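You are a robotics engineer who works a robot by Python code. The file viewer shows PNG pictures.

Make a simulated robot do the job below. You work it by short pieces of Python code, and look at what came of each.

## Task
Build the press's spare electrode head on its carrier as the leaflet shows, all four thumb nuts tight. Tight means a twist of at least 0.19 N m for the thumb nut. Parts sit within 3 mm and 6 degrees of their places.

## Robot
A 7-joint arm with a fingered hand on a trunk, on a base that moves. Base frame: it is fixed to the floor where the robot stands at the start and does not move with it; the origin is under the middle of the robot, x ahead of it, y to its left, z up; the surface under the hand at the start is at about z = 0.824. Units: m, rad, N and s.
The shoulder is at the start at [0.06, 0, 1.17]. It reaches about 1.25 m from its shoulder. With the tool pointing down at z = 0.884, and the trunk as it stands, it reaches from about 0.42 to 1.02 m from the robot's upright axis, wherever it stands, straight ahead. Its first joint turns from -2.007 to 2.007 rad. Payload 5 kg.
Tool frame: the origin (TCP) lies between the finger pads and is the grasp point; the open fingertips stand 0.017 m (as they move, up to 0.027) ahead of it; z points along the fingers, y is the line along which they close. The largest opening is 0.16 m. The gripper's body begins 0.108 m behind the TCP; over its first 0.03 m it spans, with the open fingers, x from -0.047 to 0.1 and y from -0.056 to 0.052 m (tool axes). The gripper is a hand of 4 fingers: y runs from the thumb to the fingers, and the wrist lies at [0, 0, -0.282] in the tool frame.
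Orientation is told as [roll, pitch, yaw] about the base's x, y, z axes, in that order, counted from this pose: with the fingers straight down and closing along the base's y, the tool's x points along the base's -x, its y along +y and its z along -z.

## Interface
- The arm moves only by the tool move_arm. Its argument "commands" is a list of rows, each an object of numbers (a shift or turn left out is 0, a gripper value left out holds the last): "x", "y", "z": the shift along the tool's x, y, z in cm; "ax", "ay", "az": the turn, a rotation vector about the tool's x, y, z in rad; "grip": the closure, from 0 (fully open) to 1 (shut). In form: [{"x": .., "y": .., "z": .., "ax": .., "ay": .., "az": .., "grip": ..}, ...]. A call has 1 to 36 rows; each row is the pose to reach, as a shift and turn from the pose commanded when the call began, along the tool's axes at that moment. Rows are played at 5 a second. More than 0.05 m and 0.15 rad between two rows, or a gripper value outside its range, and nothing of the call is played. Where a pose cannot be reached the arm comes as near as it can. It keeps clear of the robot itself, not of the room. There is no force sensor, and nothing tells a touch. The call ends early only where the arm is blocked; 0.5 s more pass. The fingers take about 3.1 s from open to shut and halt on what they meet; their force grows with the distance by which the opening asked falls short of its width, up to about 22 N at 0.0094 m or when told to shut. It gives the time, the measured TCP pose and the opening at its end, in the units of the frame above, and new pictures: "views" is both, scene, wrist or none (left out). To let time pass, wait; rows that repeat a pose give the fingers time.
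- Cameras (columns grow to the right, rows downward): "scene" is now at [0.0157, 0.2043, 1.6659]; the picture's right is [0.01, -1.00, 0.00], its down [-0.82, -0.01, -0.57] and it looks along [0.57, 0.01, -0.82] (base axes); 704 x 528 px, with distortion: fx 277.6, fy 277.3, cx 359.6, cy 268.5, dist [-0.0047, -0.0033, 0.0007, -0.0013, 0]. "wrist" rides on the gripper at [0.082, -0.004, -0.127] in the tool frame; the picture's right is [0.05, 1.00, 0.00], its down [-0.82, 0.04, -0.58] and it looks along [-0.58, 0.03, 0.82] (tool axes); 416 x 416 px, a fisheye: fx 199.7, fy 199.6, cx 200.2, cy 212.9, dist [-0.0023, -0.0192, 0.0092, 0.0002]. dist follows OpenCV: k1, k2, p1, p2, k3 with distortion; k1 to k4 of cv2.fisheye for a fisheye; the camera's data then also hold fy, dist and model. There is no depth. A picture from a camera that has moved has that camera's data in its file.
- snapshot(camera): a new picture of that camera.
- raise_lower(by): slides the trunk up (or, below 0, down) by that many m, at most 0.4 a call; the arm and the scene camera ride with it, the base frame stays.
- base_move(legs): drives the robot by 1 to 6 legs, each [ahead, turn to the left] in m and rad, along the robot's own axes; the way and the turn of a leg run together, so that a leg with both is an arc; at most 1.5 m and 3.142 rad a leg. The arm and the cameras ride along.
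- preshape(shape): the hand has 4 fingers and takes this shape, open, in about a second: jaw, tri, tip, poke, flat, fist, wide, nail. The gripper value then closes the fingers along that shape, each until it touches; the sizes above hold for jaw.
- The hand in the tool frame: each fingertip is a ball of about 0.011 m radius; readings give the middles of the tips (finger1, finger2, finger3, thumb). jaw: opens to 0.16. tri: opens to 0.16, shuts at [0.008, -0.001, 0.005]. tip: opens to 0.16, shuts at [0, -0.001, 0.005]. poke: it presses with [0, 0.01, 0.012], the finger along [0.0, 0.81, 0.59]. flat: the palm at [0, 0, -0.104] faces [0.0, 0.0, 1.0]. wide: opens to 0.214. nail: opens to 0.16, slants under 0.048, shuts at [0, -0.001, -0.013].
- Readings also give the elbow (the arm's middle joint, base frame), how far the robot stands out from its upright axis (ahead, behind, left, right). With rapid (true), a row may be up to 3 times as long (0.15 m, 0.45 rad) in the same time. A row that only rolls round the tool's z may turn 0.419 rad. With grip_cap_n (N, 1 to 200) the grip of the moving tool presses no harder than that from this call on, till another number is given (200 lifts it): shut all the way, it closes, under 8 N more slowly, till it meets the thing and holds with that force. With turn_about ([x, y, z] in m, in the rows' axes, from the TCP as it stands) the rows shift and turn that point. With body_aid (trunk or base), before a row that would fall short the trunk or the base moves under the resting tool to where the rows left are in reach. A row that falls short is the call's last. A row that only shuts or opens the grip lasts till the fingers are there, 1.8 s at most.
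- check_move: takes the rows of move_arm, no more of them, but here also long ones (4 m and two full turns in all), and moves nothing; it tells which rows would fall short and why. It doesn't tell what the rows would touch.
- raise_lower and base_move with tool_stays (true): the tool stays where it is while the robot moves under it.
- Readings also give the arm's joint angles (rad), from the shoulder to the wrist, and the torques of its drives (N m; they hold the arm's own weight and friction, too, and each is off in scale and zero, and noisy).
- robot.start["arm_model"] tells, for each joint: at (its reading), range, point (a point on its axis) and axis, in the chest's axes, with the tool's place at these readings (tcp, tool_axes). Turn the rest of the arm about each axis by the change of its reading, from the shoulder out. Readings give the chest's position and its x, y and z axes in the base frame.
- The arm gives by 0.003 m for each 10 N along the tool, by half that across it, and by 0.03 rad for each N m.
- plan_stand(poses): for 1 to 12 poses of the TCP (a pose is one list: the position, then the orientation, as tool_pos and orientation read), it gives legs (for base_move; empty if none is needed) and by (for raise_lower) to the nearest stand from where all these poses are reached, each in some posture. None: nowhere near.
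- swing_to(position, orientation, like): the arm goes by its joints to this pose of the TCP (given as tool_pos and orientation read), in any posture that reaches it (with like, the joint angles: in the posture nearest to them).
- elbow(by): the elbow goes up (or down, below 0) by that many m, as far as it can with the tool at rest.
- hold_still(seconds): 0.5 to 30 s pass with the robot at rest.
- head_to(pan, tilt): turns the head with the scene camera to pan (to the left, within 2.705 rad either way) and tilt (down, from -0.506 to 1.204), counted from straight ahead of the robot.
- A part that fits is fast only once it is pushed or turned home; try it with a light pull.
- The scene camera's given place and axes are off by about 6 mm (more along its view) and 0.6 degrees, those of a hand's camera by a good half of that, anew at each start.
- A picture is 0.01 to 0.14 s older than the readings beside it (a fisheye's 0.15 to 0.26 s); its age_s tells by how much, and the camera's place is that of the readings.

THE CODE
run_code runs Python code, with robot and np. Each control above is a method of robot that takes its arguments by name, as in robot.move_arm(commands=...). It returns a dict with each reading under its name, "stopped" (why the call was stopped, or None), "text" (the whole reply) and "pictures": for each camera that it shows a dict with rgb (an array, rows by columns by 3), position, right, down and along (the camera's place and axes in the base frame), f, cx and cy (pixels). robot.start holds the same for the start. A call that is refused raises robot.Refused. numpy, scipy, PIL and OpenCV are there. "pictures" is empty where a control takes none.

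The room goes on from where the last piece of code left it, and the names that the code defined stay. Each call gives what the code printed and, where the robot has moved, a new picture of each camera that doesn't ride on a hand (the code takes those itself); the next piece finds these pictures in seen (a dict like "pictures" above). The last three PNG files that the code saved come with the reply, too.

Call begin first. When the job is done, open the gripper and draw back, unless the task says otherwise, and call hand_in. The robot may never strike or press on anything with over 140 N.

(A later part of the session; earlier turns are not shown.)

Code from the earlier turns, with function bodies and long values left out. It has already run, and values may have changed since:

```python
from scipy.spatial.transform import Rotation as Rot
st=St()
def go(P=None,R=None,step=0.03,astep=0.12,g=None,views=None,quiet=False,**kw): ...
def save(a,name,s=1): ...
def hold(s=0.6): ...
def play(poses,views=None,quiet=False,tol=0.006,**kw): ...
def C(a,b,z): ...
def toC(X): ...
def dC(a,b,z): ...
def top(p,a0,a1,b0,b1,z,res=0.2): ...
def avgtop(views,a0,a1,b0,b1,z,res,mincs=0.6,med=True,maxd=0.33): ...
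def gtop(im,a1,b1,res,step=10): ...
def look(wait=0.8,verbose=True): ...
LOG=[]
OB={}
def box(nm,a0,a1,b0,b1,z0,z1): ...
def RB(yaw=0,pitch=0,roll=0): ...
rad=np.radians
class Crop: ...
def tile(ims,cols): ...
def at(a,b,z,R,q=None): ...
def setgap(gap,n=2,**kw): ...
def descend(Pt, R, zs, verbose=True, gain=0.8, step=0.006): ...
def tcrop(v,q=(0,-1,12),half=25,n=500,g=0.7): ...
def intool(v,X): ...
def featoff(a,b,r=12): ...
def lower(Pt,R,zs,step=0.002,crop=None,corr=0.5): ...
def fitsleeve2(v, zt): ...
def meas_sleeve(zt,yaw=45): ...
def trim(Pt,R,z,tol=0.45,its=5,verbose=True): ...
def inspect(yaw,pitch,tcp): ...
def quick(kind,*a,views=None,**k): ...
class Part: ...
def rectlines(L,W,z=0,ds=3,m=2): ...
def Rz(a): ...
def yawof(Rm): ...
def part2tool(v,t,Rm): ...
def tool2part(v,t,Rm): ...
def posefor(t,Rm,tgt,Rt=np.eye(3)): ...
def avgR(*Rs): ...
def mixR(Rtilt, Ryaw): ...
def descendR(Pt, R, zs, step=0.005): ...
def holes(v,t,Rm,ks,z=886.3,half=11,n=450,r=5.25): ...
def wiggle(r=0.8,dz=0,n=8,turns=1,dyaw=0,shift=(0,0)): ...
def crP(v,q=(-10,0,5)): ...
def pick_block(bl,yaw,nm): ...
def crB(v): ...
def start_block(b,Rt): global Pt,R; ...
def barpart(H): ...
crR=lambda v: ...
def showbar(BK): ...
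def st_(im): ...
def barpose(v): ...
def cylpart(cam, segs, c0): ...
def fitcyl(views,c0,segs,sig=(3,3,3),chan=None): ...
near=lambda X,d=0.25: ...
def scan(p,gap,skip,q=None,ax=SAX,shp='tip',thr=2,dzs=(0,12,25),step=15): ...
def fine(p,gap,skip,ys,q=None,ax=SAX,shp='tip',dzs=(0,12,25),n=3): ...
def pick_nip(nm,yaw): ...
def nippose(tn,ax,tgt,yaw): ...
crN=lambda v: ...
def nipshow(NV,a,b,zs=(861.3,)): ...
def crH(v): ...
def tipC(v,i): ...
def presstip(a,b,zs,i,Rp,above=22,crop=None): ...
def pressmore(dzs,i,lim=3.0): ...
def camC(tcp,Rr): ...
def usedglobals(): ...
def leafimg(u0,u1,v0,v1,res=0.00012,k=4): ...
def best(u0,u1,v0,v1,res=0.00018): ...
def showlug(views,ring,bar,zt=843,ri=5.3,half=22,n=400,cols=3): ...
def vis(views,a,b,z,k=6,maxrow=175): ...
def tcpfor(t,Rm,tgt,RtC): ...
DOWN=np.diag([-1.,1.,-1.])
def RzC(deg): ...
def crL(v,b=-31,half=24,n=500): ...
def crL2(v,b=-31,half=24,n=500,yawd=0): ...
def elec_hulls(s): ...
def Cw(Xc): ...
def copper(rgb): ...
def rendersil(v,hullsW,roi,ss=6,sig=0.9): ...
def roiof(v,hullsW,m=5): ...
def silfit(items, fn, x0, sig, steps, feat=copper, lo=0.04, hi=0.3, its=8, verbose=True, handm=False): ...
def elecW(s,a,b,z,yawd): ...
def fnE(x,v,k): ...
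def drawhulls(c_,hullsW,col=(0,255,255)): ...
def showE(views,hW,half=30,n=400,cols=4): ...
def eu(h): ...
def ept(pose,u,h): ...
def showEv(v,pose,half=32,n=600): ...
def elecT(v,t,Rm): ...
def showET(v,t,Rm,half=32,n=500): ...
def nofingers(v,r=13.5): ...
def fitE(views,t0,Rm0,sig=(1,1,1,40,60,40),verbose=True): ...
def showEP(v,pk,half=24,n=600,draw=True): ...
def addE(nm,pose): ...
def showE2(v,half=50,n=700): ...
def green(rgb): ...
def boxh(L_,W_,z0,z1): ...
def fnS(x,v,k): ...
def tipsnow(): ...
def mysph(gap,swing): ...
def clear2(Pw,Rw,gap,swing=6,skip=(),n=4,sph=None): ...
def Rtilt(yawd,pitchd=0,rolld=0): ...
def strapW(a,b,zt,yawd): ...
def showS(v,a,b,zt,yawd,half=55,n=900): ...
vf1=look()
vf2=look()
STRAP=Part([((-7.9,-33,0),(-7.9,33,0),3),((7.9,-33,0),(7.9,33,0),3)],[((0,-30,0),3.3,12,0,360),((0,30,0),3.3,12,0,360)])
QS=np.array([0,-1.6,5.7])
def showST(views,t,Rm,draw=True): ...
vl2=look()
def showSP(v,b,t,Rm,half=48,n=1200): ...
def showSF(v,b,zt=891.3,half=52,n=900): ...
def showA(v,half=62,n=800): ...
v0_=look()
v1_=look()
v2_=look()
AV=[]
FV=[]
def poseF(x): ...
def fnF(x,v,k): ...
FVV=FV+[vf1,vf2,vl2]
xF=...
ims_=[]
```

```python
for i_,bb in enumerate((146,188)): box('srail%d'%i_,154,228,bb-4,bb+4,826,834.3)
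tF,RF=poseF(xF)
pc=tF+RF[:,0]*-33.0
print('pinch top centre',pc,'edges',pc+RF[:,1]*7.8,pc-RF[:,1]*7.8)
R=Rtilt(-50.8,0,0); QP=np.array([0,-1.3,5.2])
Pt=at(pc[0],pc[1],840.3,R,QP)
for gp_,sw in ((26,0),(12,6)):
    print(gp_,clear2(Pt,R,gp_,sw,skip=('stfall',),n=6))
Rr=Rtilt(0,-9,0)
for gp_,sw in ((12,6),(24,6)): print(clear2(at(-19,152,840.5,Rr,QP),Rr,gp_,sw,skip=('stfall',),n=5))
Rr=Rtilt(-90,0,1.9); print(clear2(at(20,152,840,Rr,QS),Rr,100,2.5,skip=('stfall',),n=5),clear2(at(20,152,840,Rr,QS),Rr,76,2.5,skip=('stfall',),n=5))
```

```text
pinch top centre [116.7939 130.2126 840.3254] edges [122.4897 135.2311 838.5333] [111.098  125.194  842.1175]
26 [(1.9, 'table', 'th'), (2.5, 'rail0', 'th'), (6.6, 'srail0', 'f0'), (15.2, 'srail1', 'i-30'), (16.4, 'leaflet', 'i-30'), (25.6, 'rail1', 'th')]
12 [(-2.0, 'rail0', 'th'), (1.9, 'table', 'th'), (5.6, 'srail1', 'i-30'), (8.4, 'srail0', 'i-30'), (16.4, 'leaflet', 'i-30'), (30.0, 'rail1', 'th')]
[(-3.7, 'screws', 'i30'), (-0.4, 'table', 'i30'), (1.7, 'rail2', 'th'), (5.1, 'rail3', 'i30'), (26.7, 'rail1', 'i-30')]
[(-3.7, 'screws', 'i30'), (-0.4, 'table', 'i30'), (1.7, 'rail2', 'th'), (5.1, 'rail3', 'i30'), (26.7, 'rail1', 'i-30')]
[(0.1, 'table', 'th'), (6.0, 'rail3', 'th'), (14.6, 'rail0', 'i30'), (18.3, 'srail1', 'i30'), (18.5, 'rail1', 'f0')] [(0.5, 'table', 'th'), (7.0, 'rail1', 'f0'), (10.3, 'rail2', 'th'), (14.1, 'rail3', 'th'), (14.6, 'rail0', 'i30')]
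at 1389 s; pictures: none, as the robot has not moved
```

```python
R=Rtilt(-50.8,3,0); Pt=at(pc[0],pc[1],840.8,R,QP)
go(Pt+np.array([0,0,0.05]),R,quiet=True)
setgap(25,3)
descend(Pt,R,[25,10,3,0.3])
v=LOG[-1]; print([tipC(v,i).round(1) for i in range(4)])
play([(st.P,st.R,1.0)]*2,grip_cap_n=8,quiet=True); hold(1.0)
vg=look(); print([tipC(vg,i).round(1) for i in range(4)], vg['gap'])
go(st.P+np.array([0,0,0.0045]),st.R,step=0.002,quiet=True); hold(1)
vl=look(); print([tipC(vl,i).round(1) for i in range(4)], vl['gap'])
tq0,Rq0=part2tool(v,tF,RF); print(tq0)
def strapT(v,t,Rm): return [v['Pt']+((boxh(80,15.7,-5.7,0)@Rm.T+t)/1000)@v['Rt'].T]
def showQ(v,t,Rm,half=50,n=500):
    h_=strapT(v,t,Rm); c_=Crop(v,h_[0].mean(0),half,n,up=(0,0,1)); drawhulls(c_,h_); return c_.im
save(tile([showQ(v_,tq0,Rq0) for v_ in (v,vg,vl)],3),'a.png')
```

```text
gap 0.0231 [[0.0301, 0.1236, -0.0125], [0.0003, 0.0219, 0.0059], [-0.031, 0.1225, -0.0124], [0.0005, -0.0249, 0.0053]]
 z+25.0 true-aim [0.87 0.36 0.05] mrad [-2.5 -1.4 -0.1] gap 23.1
 z+10.0 true-aim [-0.27  0.12 -0.22] mrad [-1.4 -0.7 -0.5] gap 23.1
 z+3.0 true-aim [ 0.76  0.49 -0.54] mrad [-2.1 -0.3  0.3] gap 23.1
 z+0.3 true-aim [ 0.39 -0.31 -1.26] mrad [-0.6 -3.9 -1.1] gap 23.1
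[array([195.6, 231.3, 859.3]), array([135. , 144.8, 839.2]), array([234.6, 185.7, 858.5]), array([ 98.6, 115.4, 839.7])]
loc n=0/119 TCP [117.81 130.49 845.07] sd [0.32 0.1  0.12] -cmd [ 1.37 -0.59 -1.58] rot-cmd [-0.6 -3.7 -1.2]
[array([172.7, 213.5, 842.7]), array([129.7, 140.6, 839.1]), array([209.8, 166.7, 839. ]), array([104.3, 120. , 840.4])] 12.1
loc n=0/139 TCP [116.69 130.27 849.9 ] sd [0.25 0.09 0.13] -cmd [ 0.25 -0.81 -1.24] rot-cmd [ 1.9 -3.4 -2.3]
[array([171.7, 213.3, 847.7]), array([128.6, 140.4, 844. ]), array([208.7, 166.4, 843.9]), array([103.2, 119.8, 845.3])] 12.0
[-32.2695  -1.4042   8.3907]
at 1405 s; pictures: scene, a.png
```

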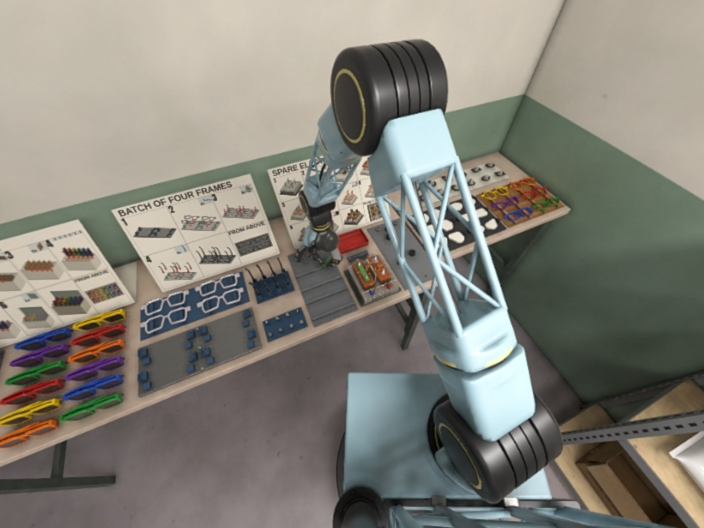

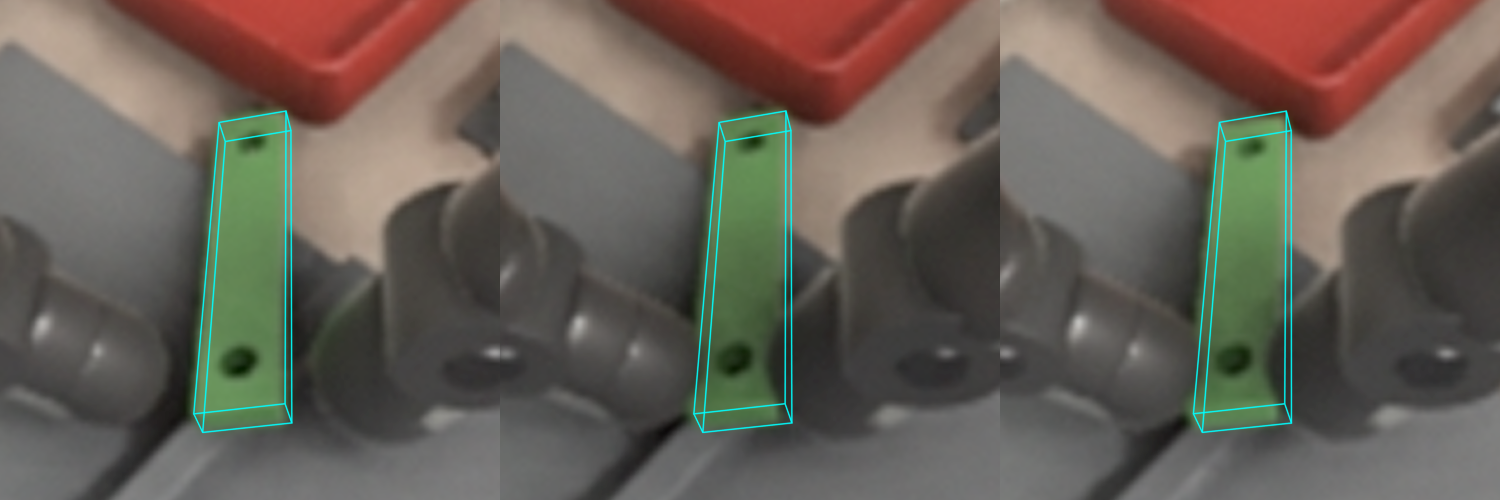

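```python
OB.pop('stfall')
go(st.P+np.array([0,0,0.012]),st.R,step=0.003,quiet=True); hold(1)
vl2=look(); print(vl2['gap'])
def fitQ(views,t0,Rm0,sig=(1,1.5,1,100,100,60)):
    piv=np.array([0,-1.3,5.2])
    def pose(x):
        Rd=Rot.from_rotvec(x[3:]/1000).as_matrix(); return piv+Rd@(t0-piv)+x[:3],Rd@Rm0
    x=silfit([(v_,0) for v_ in views],lambda x,v_,k:strapT(v_,*pose(x)),np.zeros(6),sig,[0.3,0.3,0.3,20,8,8],feat=green,lo=0.03,hi=0.40,handm=nofingers)
    return pose(x)
fitQ([v],tq0,Rq0)
tq,Rq=fitQ([vl2],tq0,Rq0)
tC_,RC_=tool2part(vl2,tq,Rq); print(tC_,Rot.from_matrix(RC_).as_euler('ZYX',degrees=True), 'far end',tC_+RC_[:,0]*40)
save(tile([showQ(vl2,tq0,Rq0,n=600),showQ(vl2,tq,Rq,n=600)],2),'a.png')
```

```text
loc n=0/164 TCP [116.66 130.69 862.49] sd [0.27 0.11 0.16] -cmd [ 0.21 -0.39 -0.66] rot-cmd [ 1.1 -1.4  0.8]
12.0
x [ -0.34   0.71   0.16 -91.36   0.59   9.37] 
sd [ 0.37  0.12  0.69 24.32  6.17  3.68] rms 0.143 its 8
x [  -0.91    1.09    1.37 -211.65   19.55   40.78] 
sd [ 0.42  0.21  0.82 30.12  6.76  5.75] rms 0.169 its 8
[136.5532 104.9775 850.2971] [-51.5707  10.5708  -1.3452] far end [160.9933  74.1742 842.9591]
at 1408 s; pictures: scene, a.png
```

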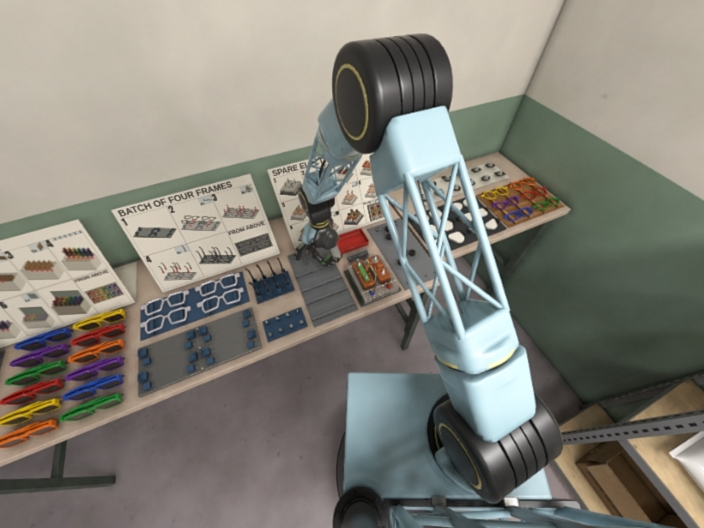

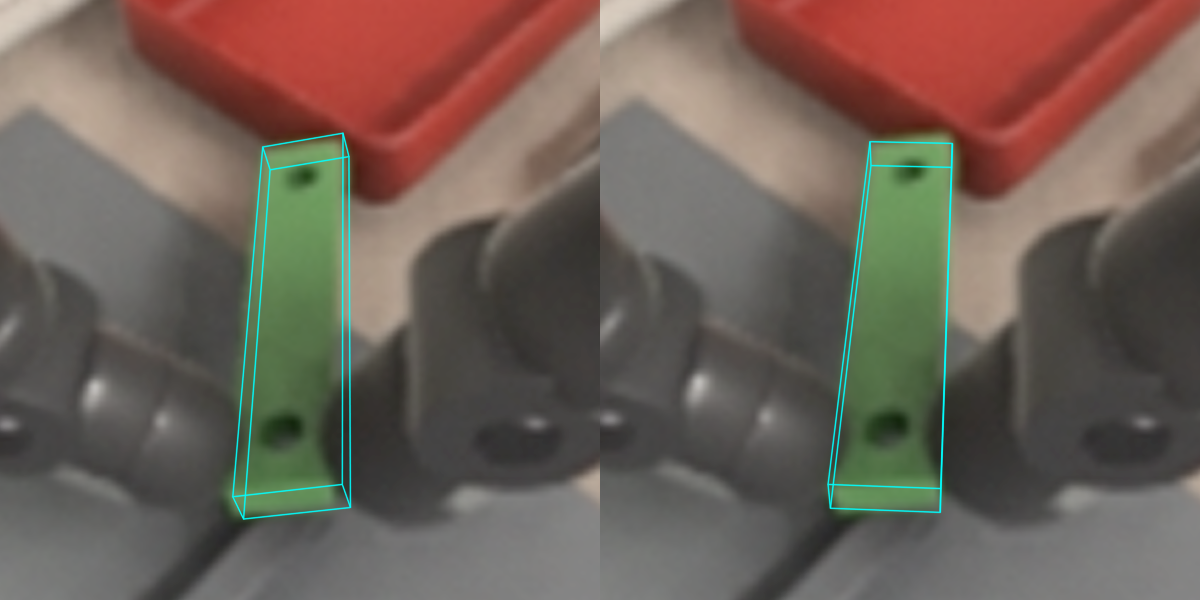

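```python
RCq=Rot.from_euler('ZYX',[-51.4,10.5,-6.5],degrees=True).as_matrix()
tq,Rq=part2tool(vl2,tC_,RCq)
Pt,R=tcpfor(tq,Rq,(14.5,146,839.9),np.eye(3))
print(toC(Pt),clear2(Pt,R,12,6,n=4))
P1_,R1_=tcpfor(tq,Rq,(136.5,105,859),RzC(-51.4)); go(P1_,R1_,step=0.006,astep=0.05,quiet=True); print(st.r['finger_gap'])
P1_,R1_=tcpfor(tq,Rq,(120,135,857),RzC(-10)); print(clear2(P1_,R1_,12,6,n=2)); go(P1_,R1_,step=0.008,astep=0.05,quiet=True); print(st.r['finger_gap'])
for t_ in (0.25,0.5,0.75,1): print(clear2(P1_+(Pt+np.array([0,0,0.016])-P1_)*t_,R,12,6,n=2))
go(Pt+np.array([0,0,0.016]),R,step=0.008,astep=0.05,quiet=True); print(st.r['finger_gap'])
descend(Pt,R,[8,3])
v=LOG[-1]
tq2,Rq2=fitQ([v],tq,Rq); tC_,RC_=tool2part(v,tq2,Rq2); print(tC_,Rot.from_matrix(RC_).as_euler('ZYX',degrees=True))
save(showQ(v,tq,Rq,n=700),'a.png')
```

```text
[-19.6877 145.8034 845.9795] [(0.4, 'table', 'th'), (0.7, 'rail2', 'th'), (9.1, 'rail3', 'i30'), (11.4, 'screws', 'i30')]
0.012
[(0.5, 'temple85', 'i30'), (8.7, 'temple141', 'i-30')]
0.012
[(-0.2, 'temple85', 'i-30'), (10.6, 'rail1', 'th')]
[(12.1, 'rail1', 'th'), (13.9, 'temple85', 'i-30')]
[(9.9, 'rail2', 'th'), (16.6, 'table', 'th')]
[(12.1, 'rail2', 'th'), (16.4, 'table', 'th')]
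0.01
 z+8.0 true-aim [-0.39 -0.75  0.37] mrad [ 0.1  1.6 -1.6] gap 10.0
 z+3.0 true-aim [ 0.36  0.13 -0.46] mrad [ 3.4  2.3 -0.9] gap 10.0
x [ -0.22  -0.16   0.58 -24.64  22.2    0.09] 
sd [ 0.38  0.23  0.79 22.92  7.    4.89] rms 0.141 its 8
[ 15.107  146.247  841.0925] [0.2891 1.3838 1.5838]
at 1419 s; pictures: scene, a.png
```

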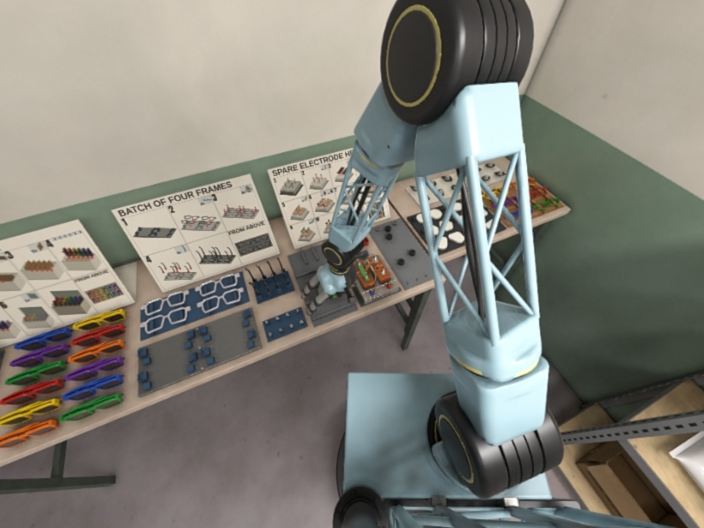

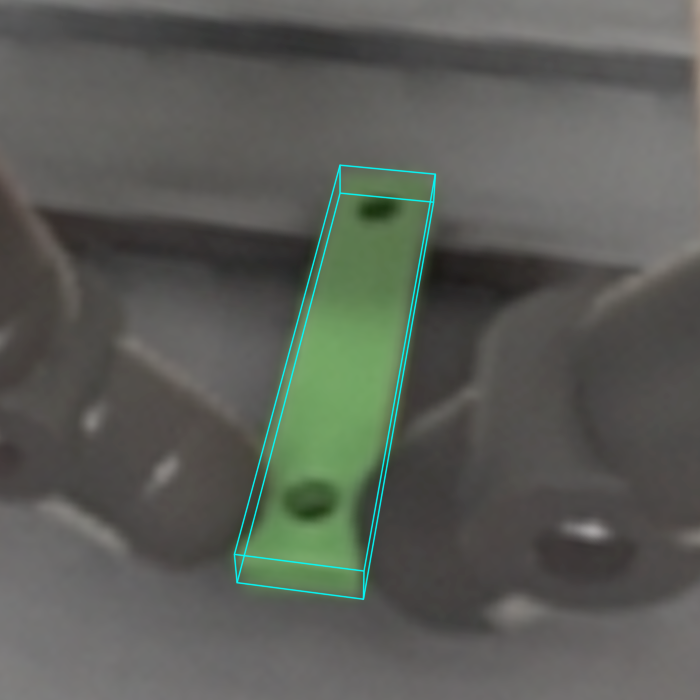

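```python
lower(Pt,R,[1.2],corr=0.0)
setgap(26,3); hold(0.8)
va=look()
go(st.P+np.array([0,0,0.05]),st.R,step=0.012,quiet=True)
GV=[look()]
go(C(25,120,925),RB(rad(-45)),quiet=True); GV.append(look())
go(C(20,120,925),RB(rad(-90)),quiet=True); GV.append(look())
STRAPC=Part([((-33,-7.8,0),(33,-7.8,0),3),((-33,7.8,0),(33,7.8,0),3)],[((-30,0,0),3.3,12,0,360),((30,0,0),3.3,12,0,360)])
hA=quick('c',(-15,146,840),3.3,views=GV); hB=quick('c',(45,146.4,840),3.3,views=GV); print(hA,hB)
save(tile([showS(v_,15,146.2,840,0,n=600) for v_ in [va]+GV],2),'a.png')
```

```text
cmd z+1.2 true [0.36 0.3  1.05] dz -0.15 mrad [ 5.   1.7 -1.4] gap 10.0 tq [-29.91, -7.12, -0.68]
gap 0.0243 [[0.0302, 0.1232, -0.0129], [-0.0001, 0.0227, 0.007], [-0.0302, 0.125, -0.0148], [0.0003, -0.0256, 0.0048]]
loc n=0/157 TCP [-19.36 146.06 847.19] sd [0.09 0.1  0.16] -cmd [ 0.15 -0.88  0.01] rot-cmd [ 4.3  1.7 -1.2]
loc n=2/241 TCP [-19.91 145.46 896.99] sd [0.12 0.1  0.15] -cmd [-0.4  -1.48 -0.19] rot-cmd [ 0.3  1.9 -2.1]
loc n=1/249 TCP [ 25.35 118.98 924.84] sd [0.13 0.12 0.14] -cmd [ 0.35 -1.02 -0.16] rot-cmd [-2.5 -0.2  0. ]
loc n=4/212 TCP [ 21.42 118.82 924.48] sd [0.17 0.12 0.14] -cmd [ 1.42 -1.18 -0.52] rot-cmd [ 1.7  1.2 -2.7]
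(array([-17.54, 146.54, 840.91,   3.1 ]), np.float64(0.17)) (array([ 42.33, 145.78, 840.76,   3.07]), np.float64(0.1))
at 1431 s; pictures: scene, a.png
```

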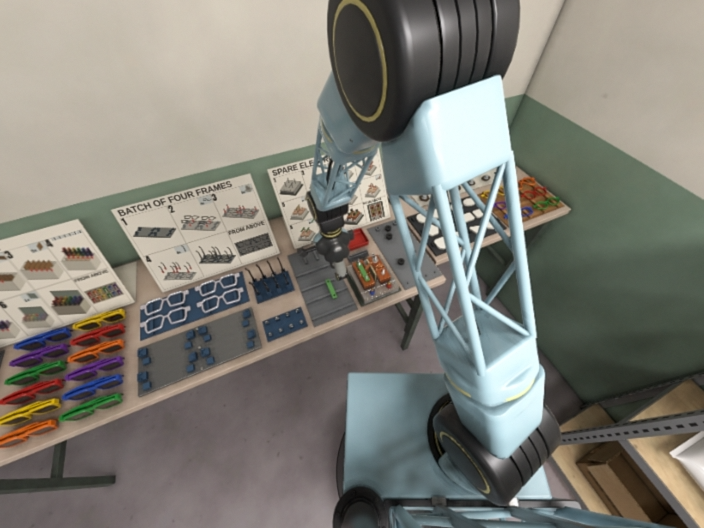

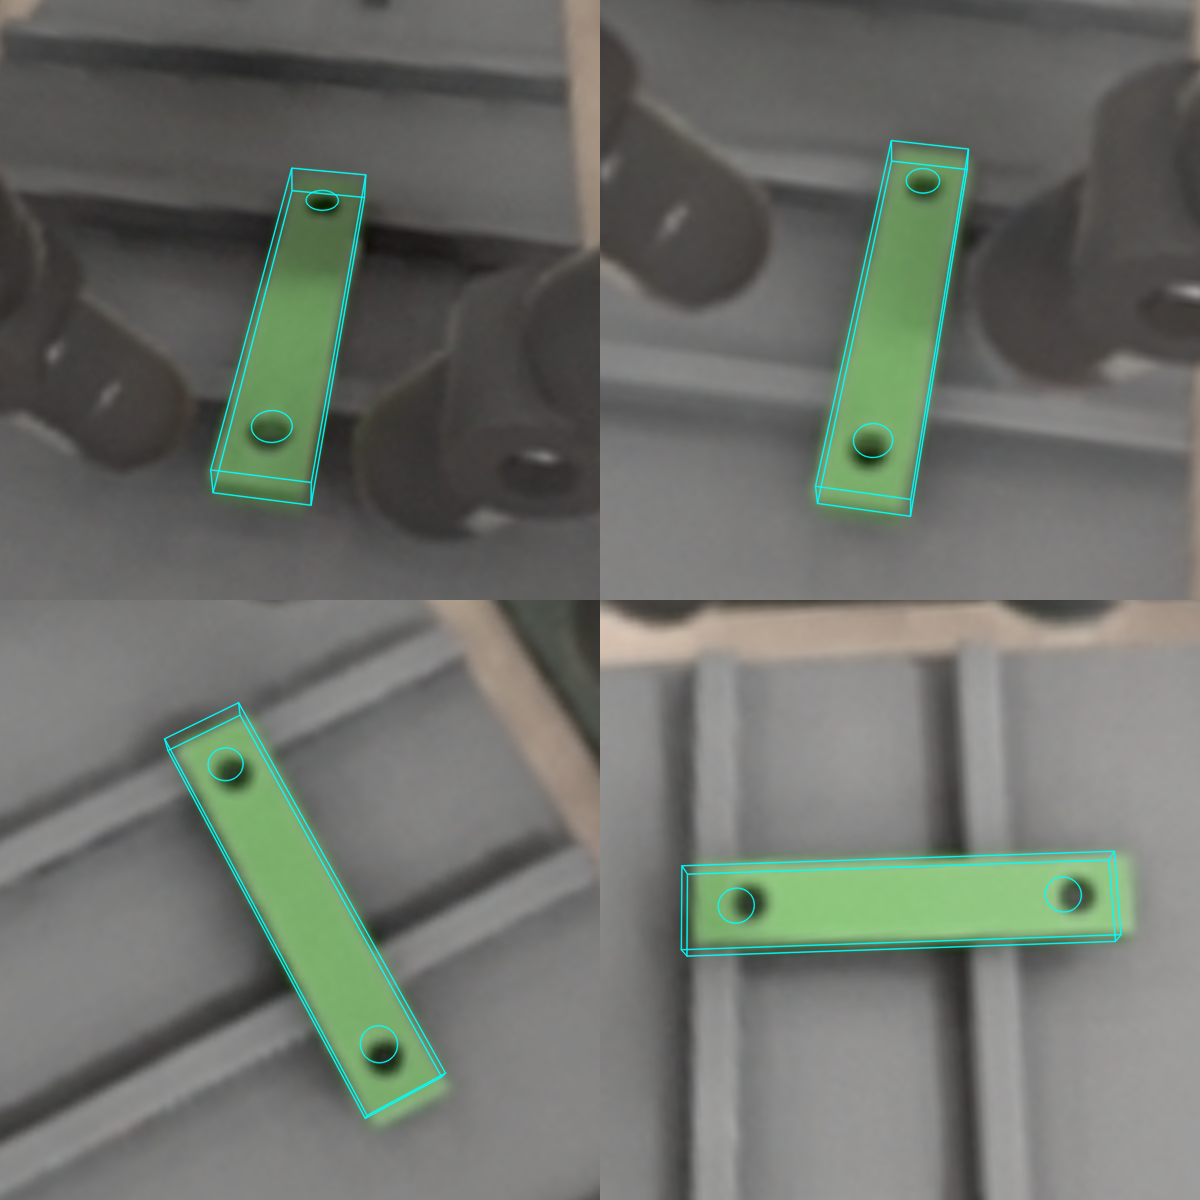

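```python
featoff(12,146,50)
setgap(101,8)
R=Rtilt(-90.7,0,1.9); Pt=at(18.8,146.05,840.7,R,QS)
cl=[clear2(Pt+np.array([0,0,z_]),R,101,2.5,n=3) for z_ in (0.04,0)]; print(cl)
go(Pt+np.array([0,0,0.05]),R,quiet=True)
descend(Pt,R,[25,10,3,0.2])
v=LOG[-1]; print([tipC(v,i).round(1) for i in range(4)])
setgap(92,3); setgap(85,3)
v=look(); print([tipC(v,i).round(1) for i in range(4)])
play([(st.P,st.R,1.0)]*2,grip_cap_n=2.5,quiet=True); hold(1.5)
vg=look(); print([tipC(vg,i).round(1) for i in range(4)], vg['gap'])
mid=(tipC(vg,1)+tipC(vg,3))/2
ts0,Rs0=part2tool(vg,np.array([mid[0],146.1,840.6]),RzC(-90.7)@DOWN); print(ts0)
ts,Rs=STRAP.fit([vg],ts0,Rs0,sig=(1,2,0.3,5,5,30))
go(st.P+np.array([0,0,0.0045]),st.R,step=0.002,quiet=True); hold(1)
vl=look(); print(vl['gap'])
ts,Rs=STRAP.fit([vl],ts,Rs,sig=(1,1,0.3,10,8,30))
save(showST([v,vg,vl],ts,Rs),'a.png')
```

```text
gap 0.0989 [[0.0302, 0.1232, -0.0129], [0.0005, 0.0596, 0.0078], [-0.0302, 0.125, -0.0148], [-0.0001, -0.0614, 0.0052]]
[[(37.7, 'rail3', 'th'), (40.8, 'table', 'th'), (45.0, 'rail1', 'f0')], [(0.8, 'table', 'th'), (5.3, 'rail3', 'th'), (14.4, 'rail0', 'i-30')]]
 z+25.0 true-aim [0.47 0.38 0.44] mrad [-1.6  4.2  0.2] gap 99.0
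 z+10.0 true-aim [-1.03  0.23 -0.61] mrad [ 1.  3. -0.] gap 99.0
 z+3.0 true-aim [-0.01  0.07 -1.46] mrad [ 0.8  3.  -0.3] gap 99.0
 z+0.2 true-aim [-0.1  -0.72 -0.88] mrad [0.8 4.7 0.1] gap 99.0
[array([143.2, 174. , 862.2]), array([ 79.9, 145.1, 839.7]), array([144.3, 113.6, 864.1]), array([-41.1, 146. , 838.8])]
gap 0.0929 [[0.0302, 0.125, -0.0154], [-0.0006, 0.0558, 0.0072], [-0.0297, 0.123, -0.0129], [0.0, -0.0575, 0.0038]]
gap 0.0855 [[0.029, 0.1239, -0.0141], [0.0, 0.053, 0.0068], [-0.0302, 0.1225, -0.0123], [0.0, -0.0561, 0.0033]]
loc n=0/125 TCP [ 20.06 145.31 845.74] sd [0.17 0.08 0.13] -cmd [ 0.69 -1.23 -1.77] rot-cmd [ 0.9  4.4 -0.1]
[array([143.8, 172.8, 863.4]), array([ 73.2, 144.7, 840.5]), array([141.8, 113.6, 861.5]), array([-35.9, 146. , 840.8])]
loc n=0/126 TCP [ 20.11 145.3  845.76] sd [0.18 0.08 0.14] -cmd [ 0.75 -1.25 -1.75] rot-cmd [0.9 4.4 0.1]
[array([132.9, 174.1, 854.8]), array([ 68. , 145.2, 840.9]), array([133.8, 114.5, 855.3]), array([-31.5, 145.5, 840.1])] 76.1
[ 0.7727 -2.0561  5.1082]
fit t [ 1.55 -1.46  5.59] d [ 0.8  0.6  0.5  0.7  4.9 -7.9] sd [0.2 0.1 0.3 5.  4.9 4. ] n 66 res 0.35
loc n=0/127 TCP [ 20.7  145.79 850.52] sd [0.17 0.09 0.14] -cmd [ 1.33 -0.76 -1.5 ] rot-cmd [0.8 5.7 0.4]
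76.0
fit t [ 1.43 -1.48  5.94] d [-0.1 -0.   0.3  2.5 11.8  1.1] sd [0.2 0.2 0.3 9.6 7.4 6.2] n 63 res 0.32
at 1451 s; pictures: scene, a.png
```

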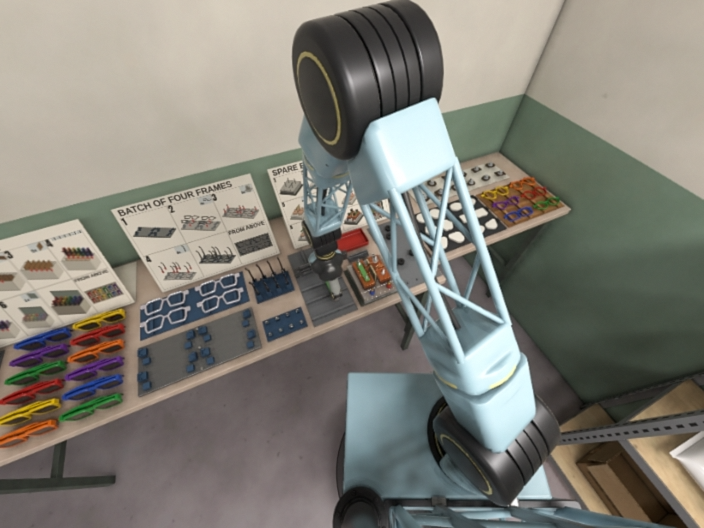

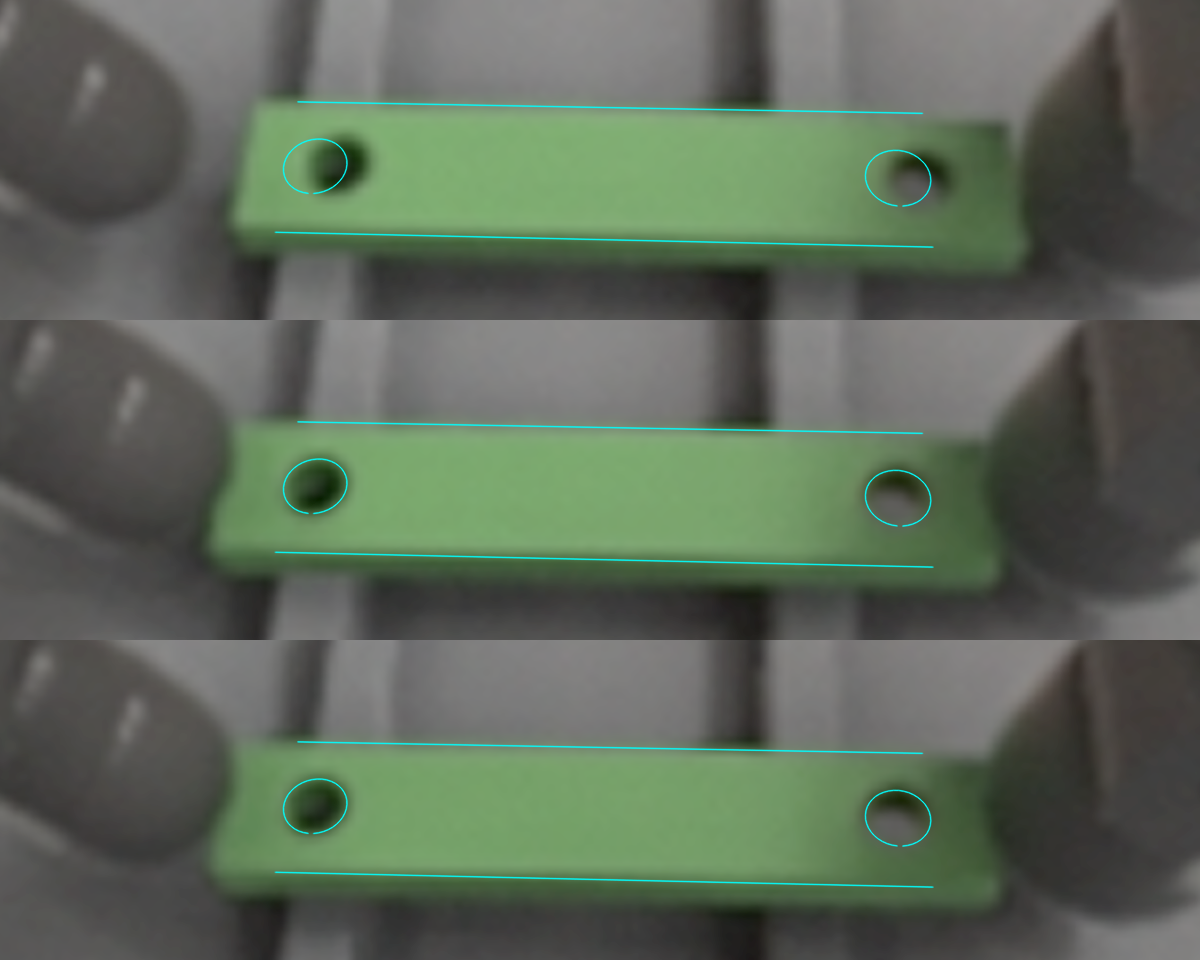

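```python
ts=np.array([1.6,-1.48,5.65])
SRp=np.array([0,-31.1,908.9])
Pt,R=tcpfor(ts,Rs,SRp,RzC(-90)@DOWN)
cl=[clear2(Pt+np.array([0,0,z_]),R,76,2.5,n=3) for z_ in (0.045,0.02,0)]; print(toC(Pt),cl, toC(Pt+R@np.array([0,0.048,0.0066])))
go(st.P+np.array([0,0,0.105]),st.R,step=0.012,quiet=True); print(st.r['finger_gap'])
go(Pt+dC(0,-6,45),R,step=0.012,astep=0.05,quiet=True); print(st.r['finger_gap'])
descend(Pt,R,[36,22,12])
print(STRAP.fit([LOG[-1]],ts,Rs,sig=(1,1,0.3,10,8,30))[0])
save(showSP(LOG[-1],-31.1,ts,Rs),'a.png')
```

```text
[  1.2878 -32.6201 914.6187] [[(35.2, 'studFR', 'th'), (39.0, 'studRR', 'f0'), (45.7, 'lugR', 'f0')], [(13.0, 'studFR', 'th'), (16.8, 'studRR', 'f0'), (20.7, 'lugR', 'f0')], [(0.7, 'lugR', 'f0'), (3.1, 'studFR', 'th'), (6.2, 'studRR', 'f0')]] [ 49.4725 -33.0434 909.5575]
0.076
0.076
 z+36.0 true-aim [-0.54 -0.27  0.16] mrad [-0.5  1.7 -4.6] gap 76.0
 z+22.0 true-aim [ 0.11 -0.21 -0.32] mrad [ 0.7  1.1 -3.8] gap 76.0
 z+12.0 true-aim [ 0.62 -0.05 -0.56] mrad [-0.1  1.2 -4.4] gap 76.0
fit t [ 1.53 -1.54  5.98] d [-0.1 -0.1  0.3  3.4 12.4  0.9] sd [0.2 0.2 0.3 9.6 7.4 6.2] n 64 res 0.26
[ 1.5264 -1.537   5.9825]
at 1462 s; pictures: scene, a.png
```

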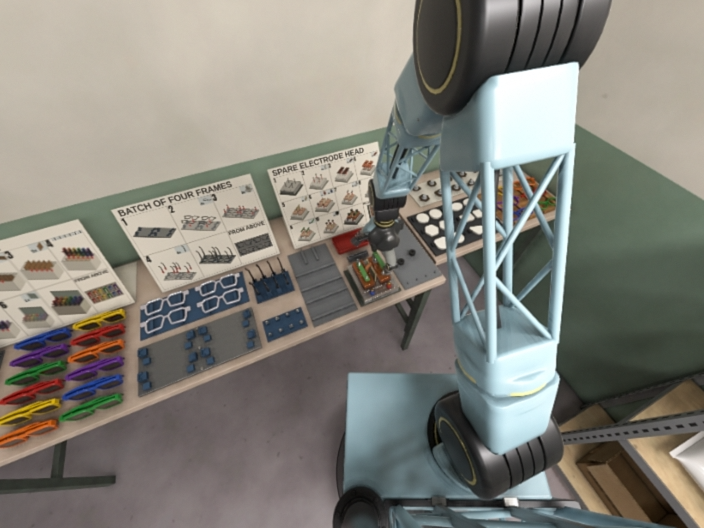

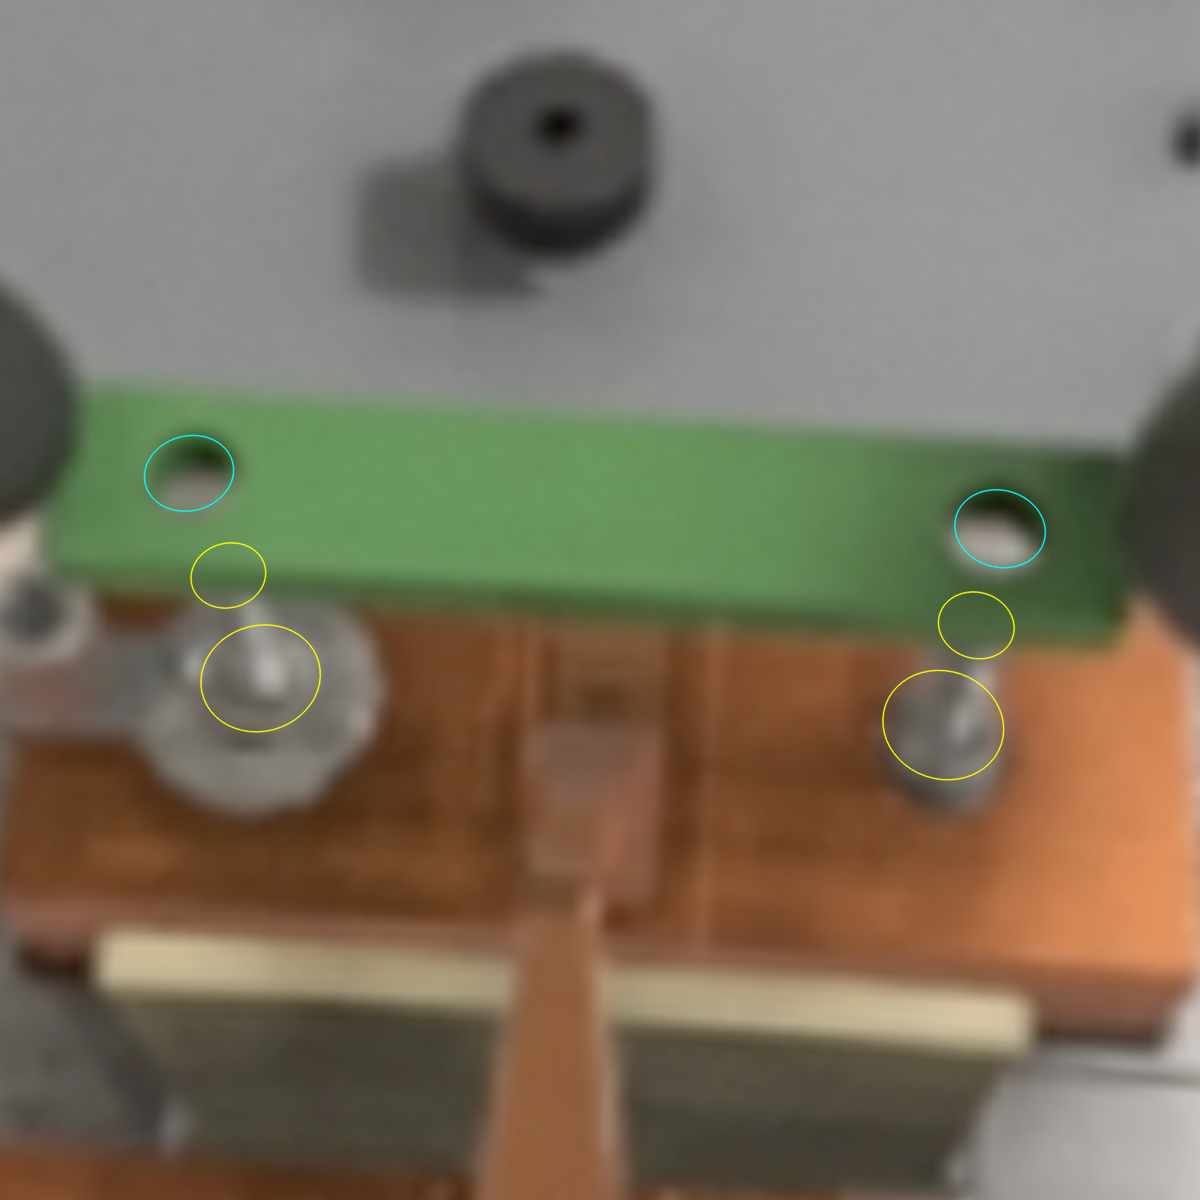

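```python
descend(Pt,R,[7])
trim(Pt,R,5.5,tol=0.4,its=3)
SVW=[LOG[-1]]
for z_ in (4,2.5,1.2):
    lower(Pt,R,[z_],corr=0.3); SVW.append(LOG[-1])
    t_,R_=STRAP.fit([LOG[-1]],ts,Rs,sig=(1,1,1,20,20,30))
save(showST(SVW,ts,Rs),'a.png')
```

```text
z+7.0 true-aim [ 0.33 -0.77 -0.97] mrad [ 1.5  1.4 -4.2] gap 76.0
  trim by [-0.2   0.46 -0.16] -> [-0.6  -0.18  0.32]
  trim by [ 0.36  0.11 -0.1 ] -> [ 0.43 -0.45  1.24]
  trim by [-0.26  0.27 -0.37] -> [-0.06  0.04  0.9 ]
 cmd z+4.0 true [0.08 0.37 3.54] dz -0.46 mrad [ 0.   0.6 -4. ] gap 76.0 tq [-30.38, -9.71, -0.41]
fit t [ 1.03 -1.29  6.88] d [-0.6  0.2  1.2 12.9 39.9  5. ] sd [ 0.3  0.2  0.6 17.2 12.3 10.6] n 65 res 0.19
 cmd z+2.5 true [0.24 0.42 2.44] dz -0.06 mrad [ 0.3  1.1 -4.4] gap 76.0 tq [-30.01, -10.38, -0.43]
fit t [ 1.06 -1.38  6.79] d [-0.5  0.1  1.1 10.4 41.2  2.7] sd [ 0.3  0.2  0.5 17.1 11.8 10.6] n 66 res 0.14
 cmd z+1.2 true [-0.67  0.1   0.86] dz -0.34 mrad [ 0.6  0.7 -4.3] gap 76.0 tq [-29.27, -10.01, -0.57]
fit t [ 1.08 -1.45  6.75] d [-0.5  0.   1.1  5.3 48.8 -2.5] sd [ 0.3  0.2  0.5 17.  11.9 10.6] n 66 res 0.20
at 1470 s; pictures: scene, a.png
```

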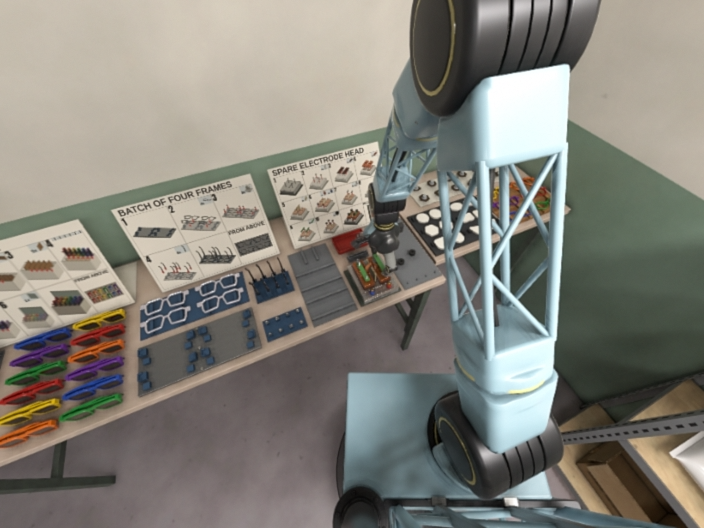

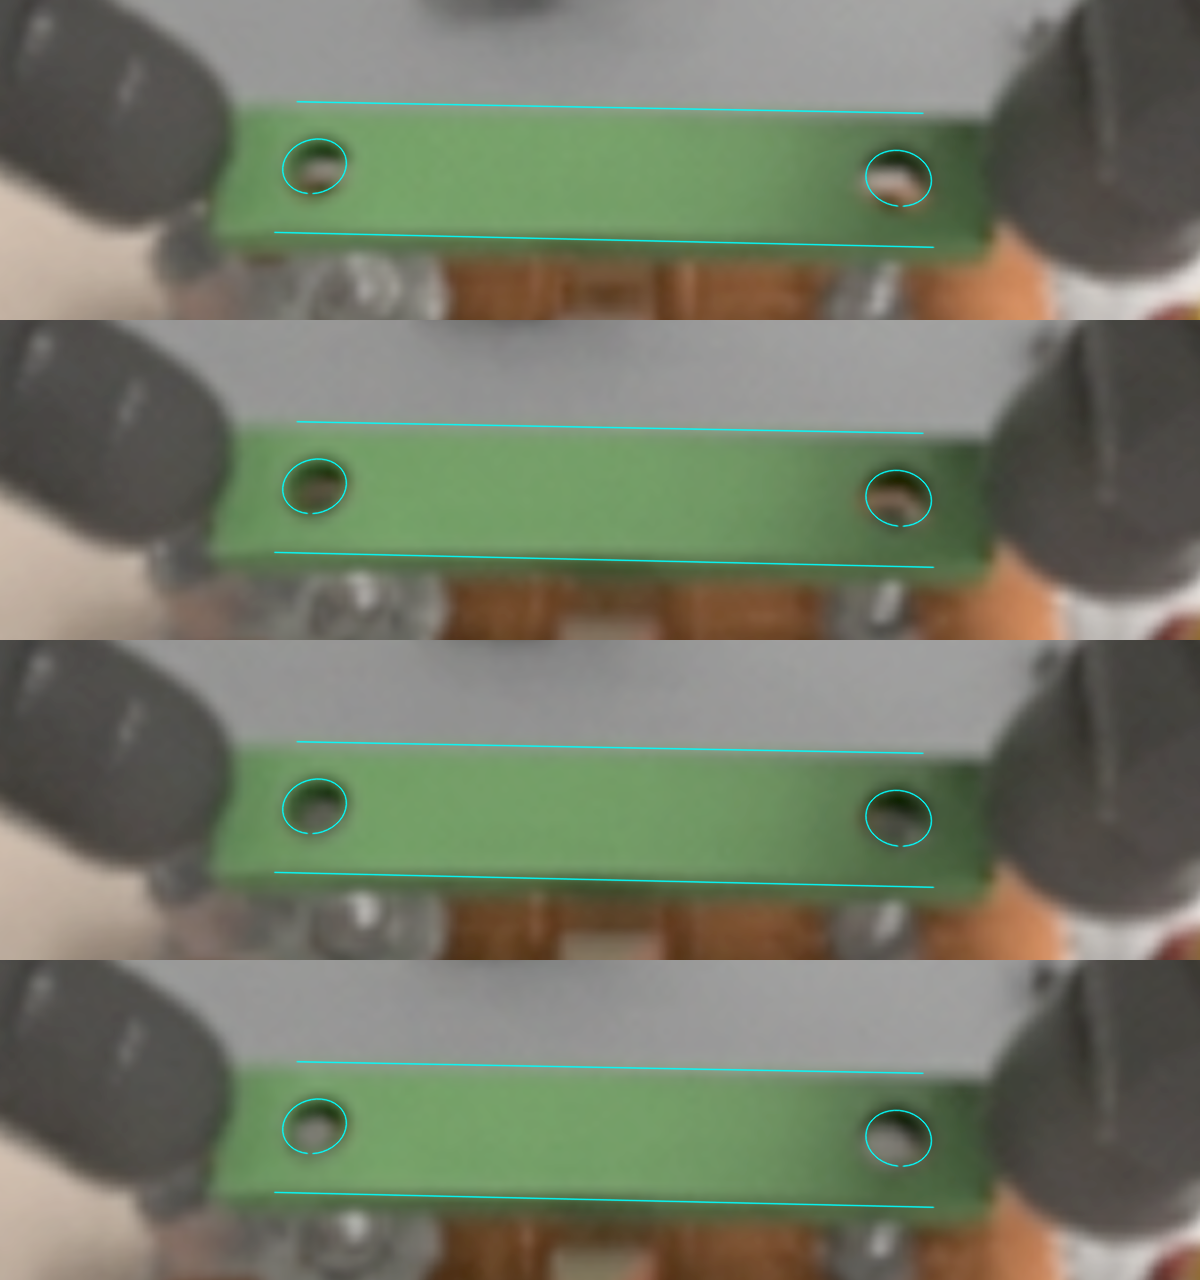

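```python
lower(Pt,R,[0.3],corr=0.3); va=LOG[-1]
setgap(88,3); hold(0.8)
vb=look()
go(st.P+np.array([0,0,0.03]),st.R,step=0.008,quiet=True)
vc=look()
box('strapR',-40,40,-39.5,-23,886,892)
go(C(0,-20,985),RB(rad(-45)),quiet=True)
go(C(20,0,975),RB(0,rad(-25)),quiet=True); vd=look()
save(np.vstack([showSF(va,-31.1),showSF(vb,-31.1)]),'a.png')
c_=Crop(vd,C(0,0,893),62,1000,up=(0,0,1))
for bb in (31.2,-31.1): drawhulls(c_,[Cw(boxh(80,15.8,886.3,891.8)+np.array([0,bb,0]))])
save(c_.im,'b.png')
```

```text
cmd z+0.3 true [-0.45  0.33  0.57] dz 0.27 mrad [ 0.5  1.1 -4.6] gap 76.0 tq [-30.04, -10.22, -0.49]
gap 0.0869 [[0.0302, 0.1198, -0.0114], [0.0, 0.0538, 0.0059], [-0.0294, 0.1212, -0.011], [-0.0003, -0.0565, 0.0037]]
loc n=8/216 TCP [  1.01 -32.25 915.36] sd [0.11 0.08 0.11] -cmd [ 1.22 -1.49  0.44] rot-cmd [ 0.2  1.9 -4.5]
loc n=4/225 TCP [  0.89 -32.89 944.22] sd [0.13 0.11 0.14] -cmd [ 1.11 -2.12 -0.7 ] rot-cmd [ 0.2  1.8 -3.9]
loc n=39/280 TCP [ 21.03  -0.87 973.67] sd [0.1  0.09 0.11] -cmd [ 1.03 -0.87 -1.33] rot-cmd [ 2.8  3.6 -2.2]
at 1481 s; pictures: scene, a.png, b.png
```

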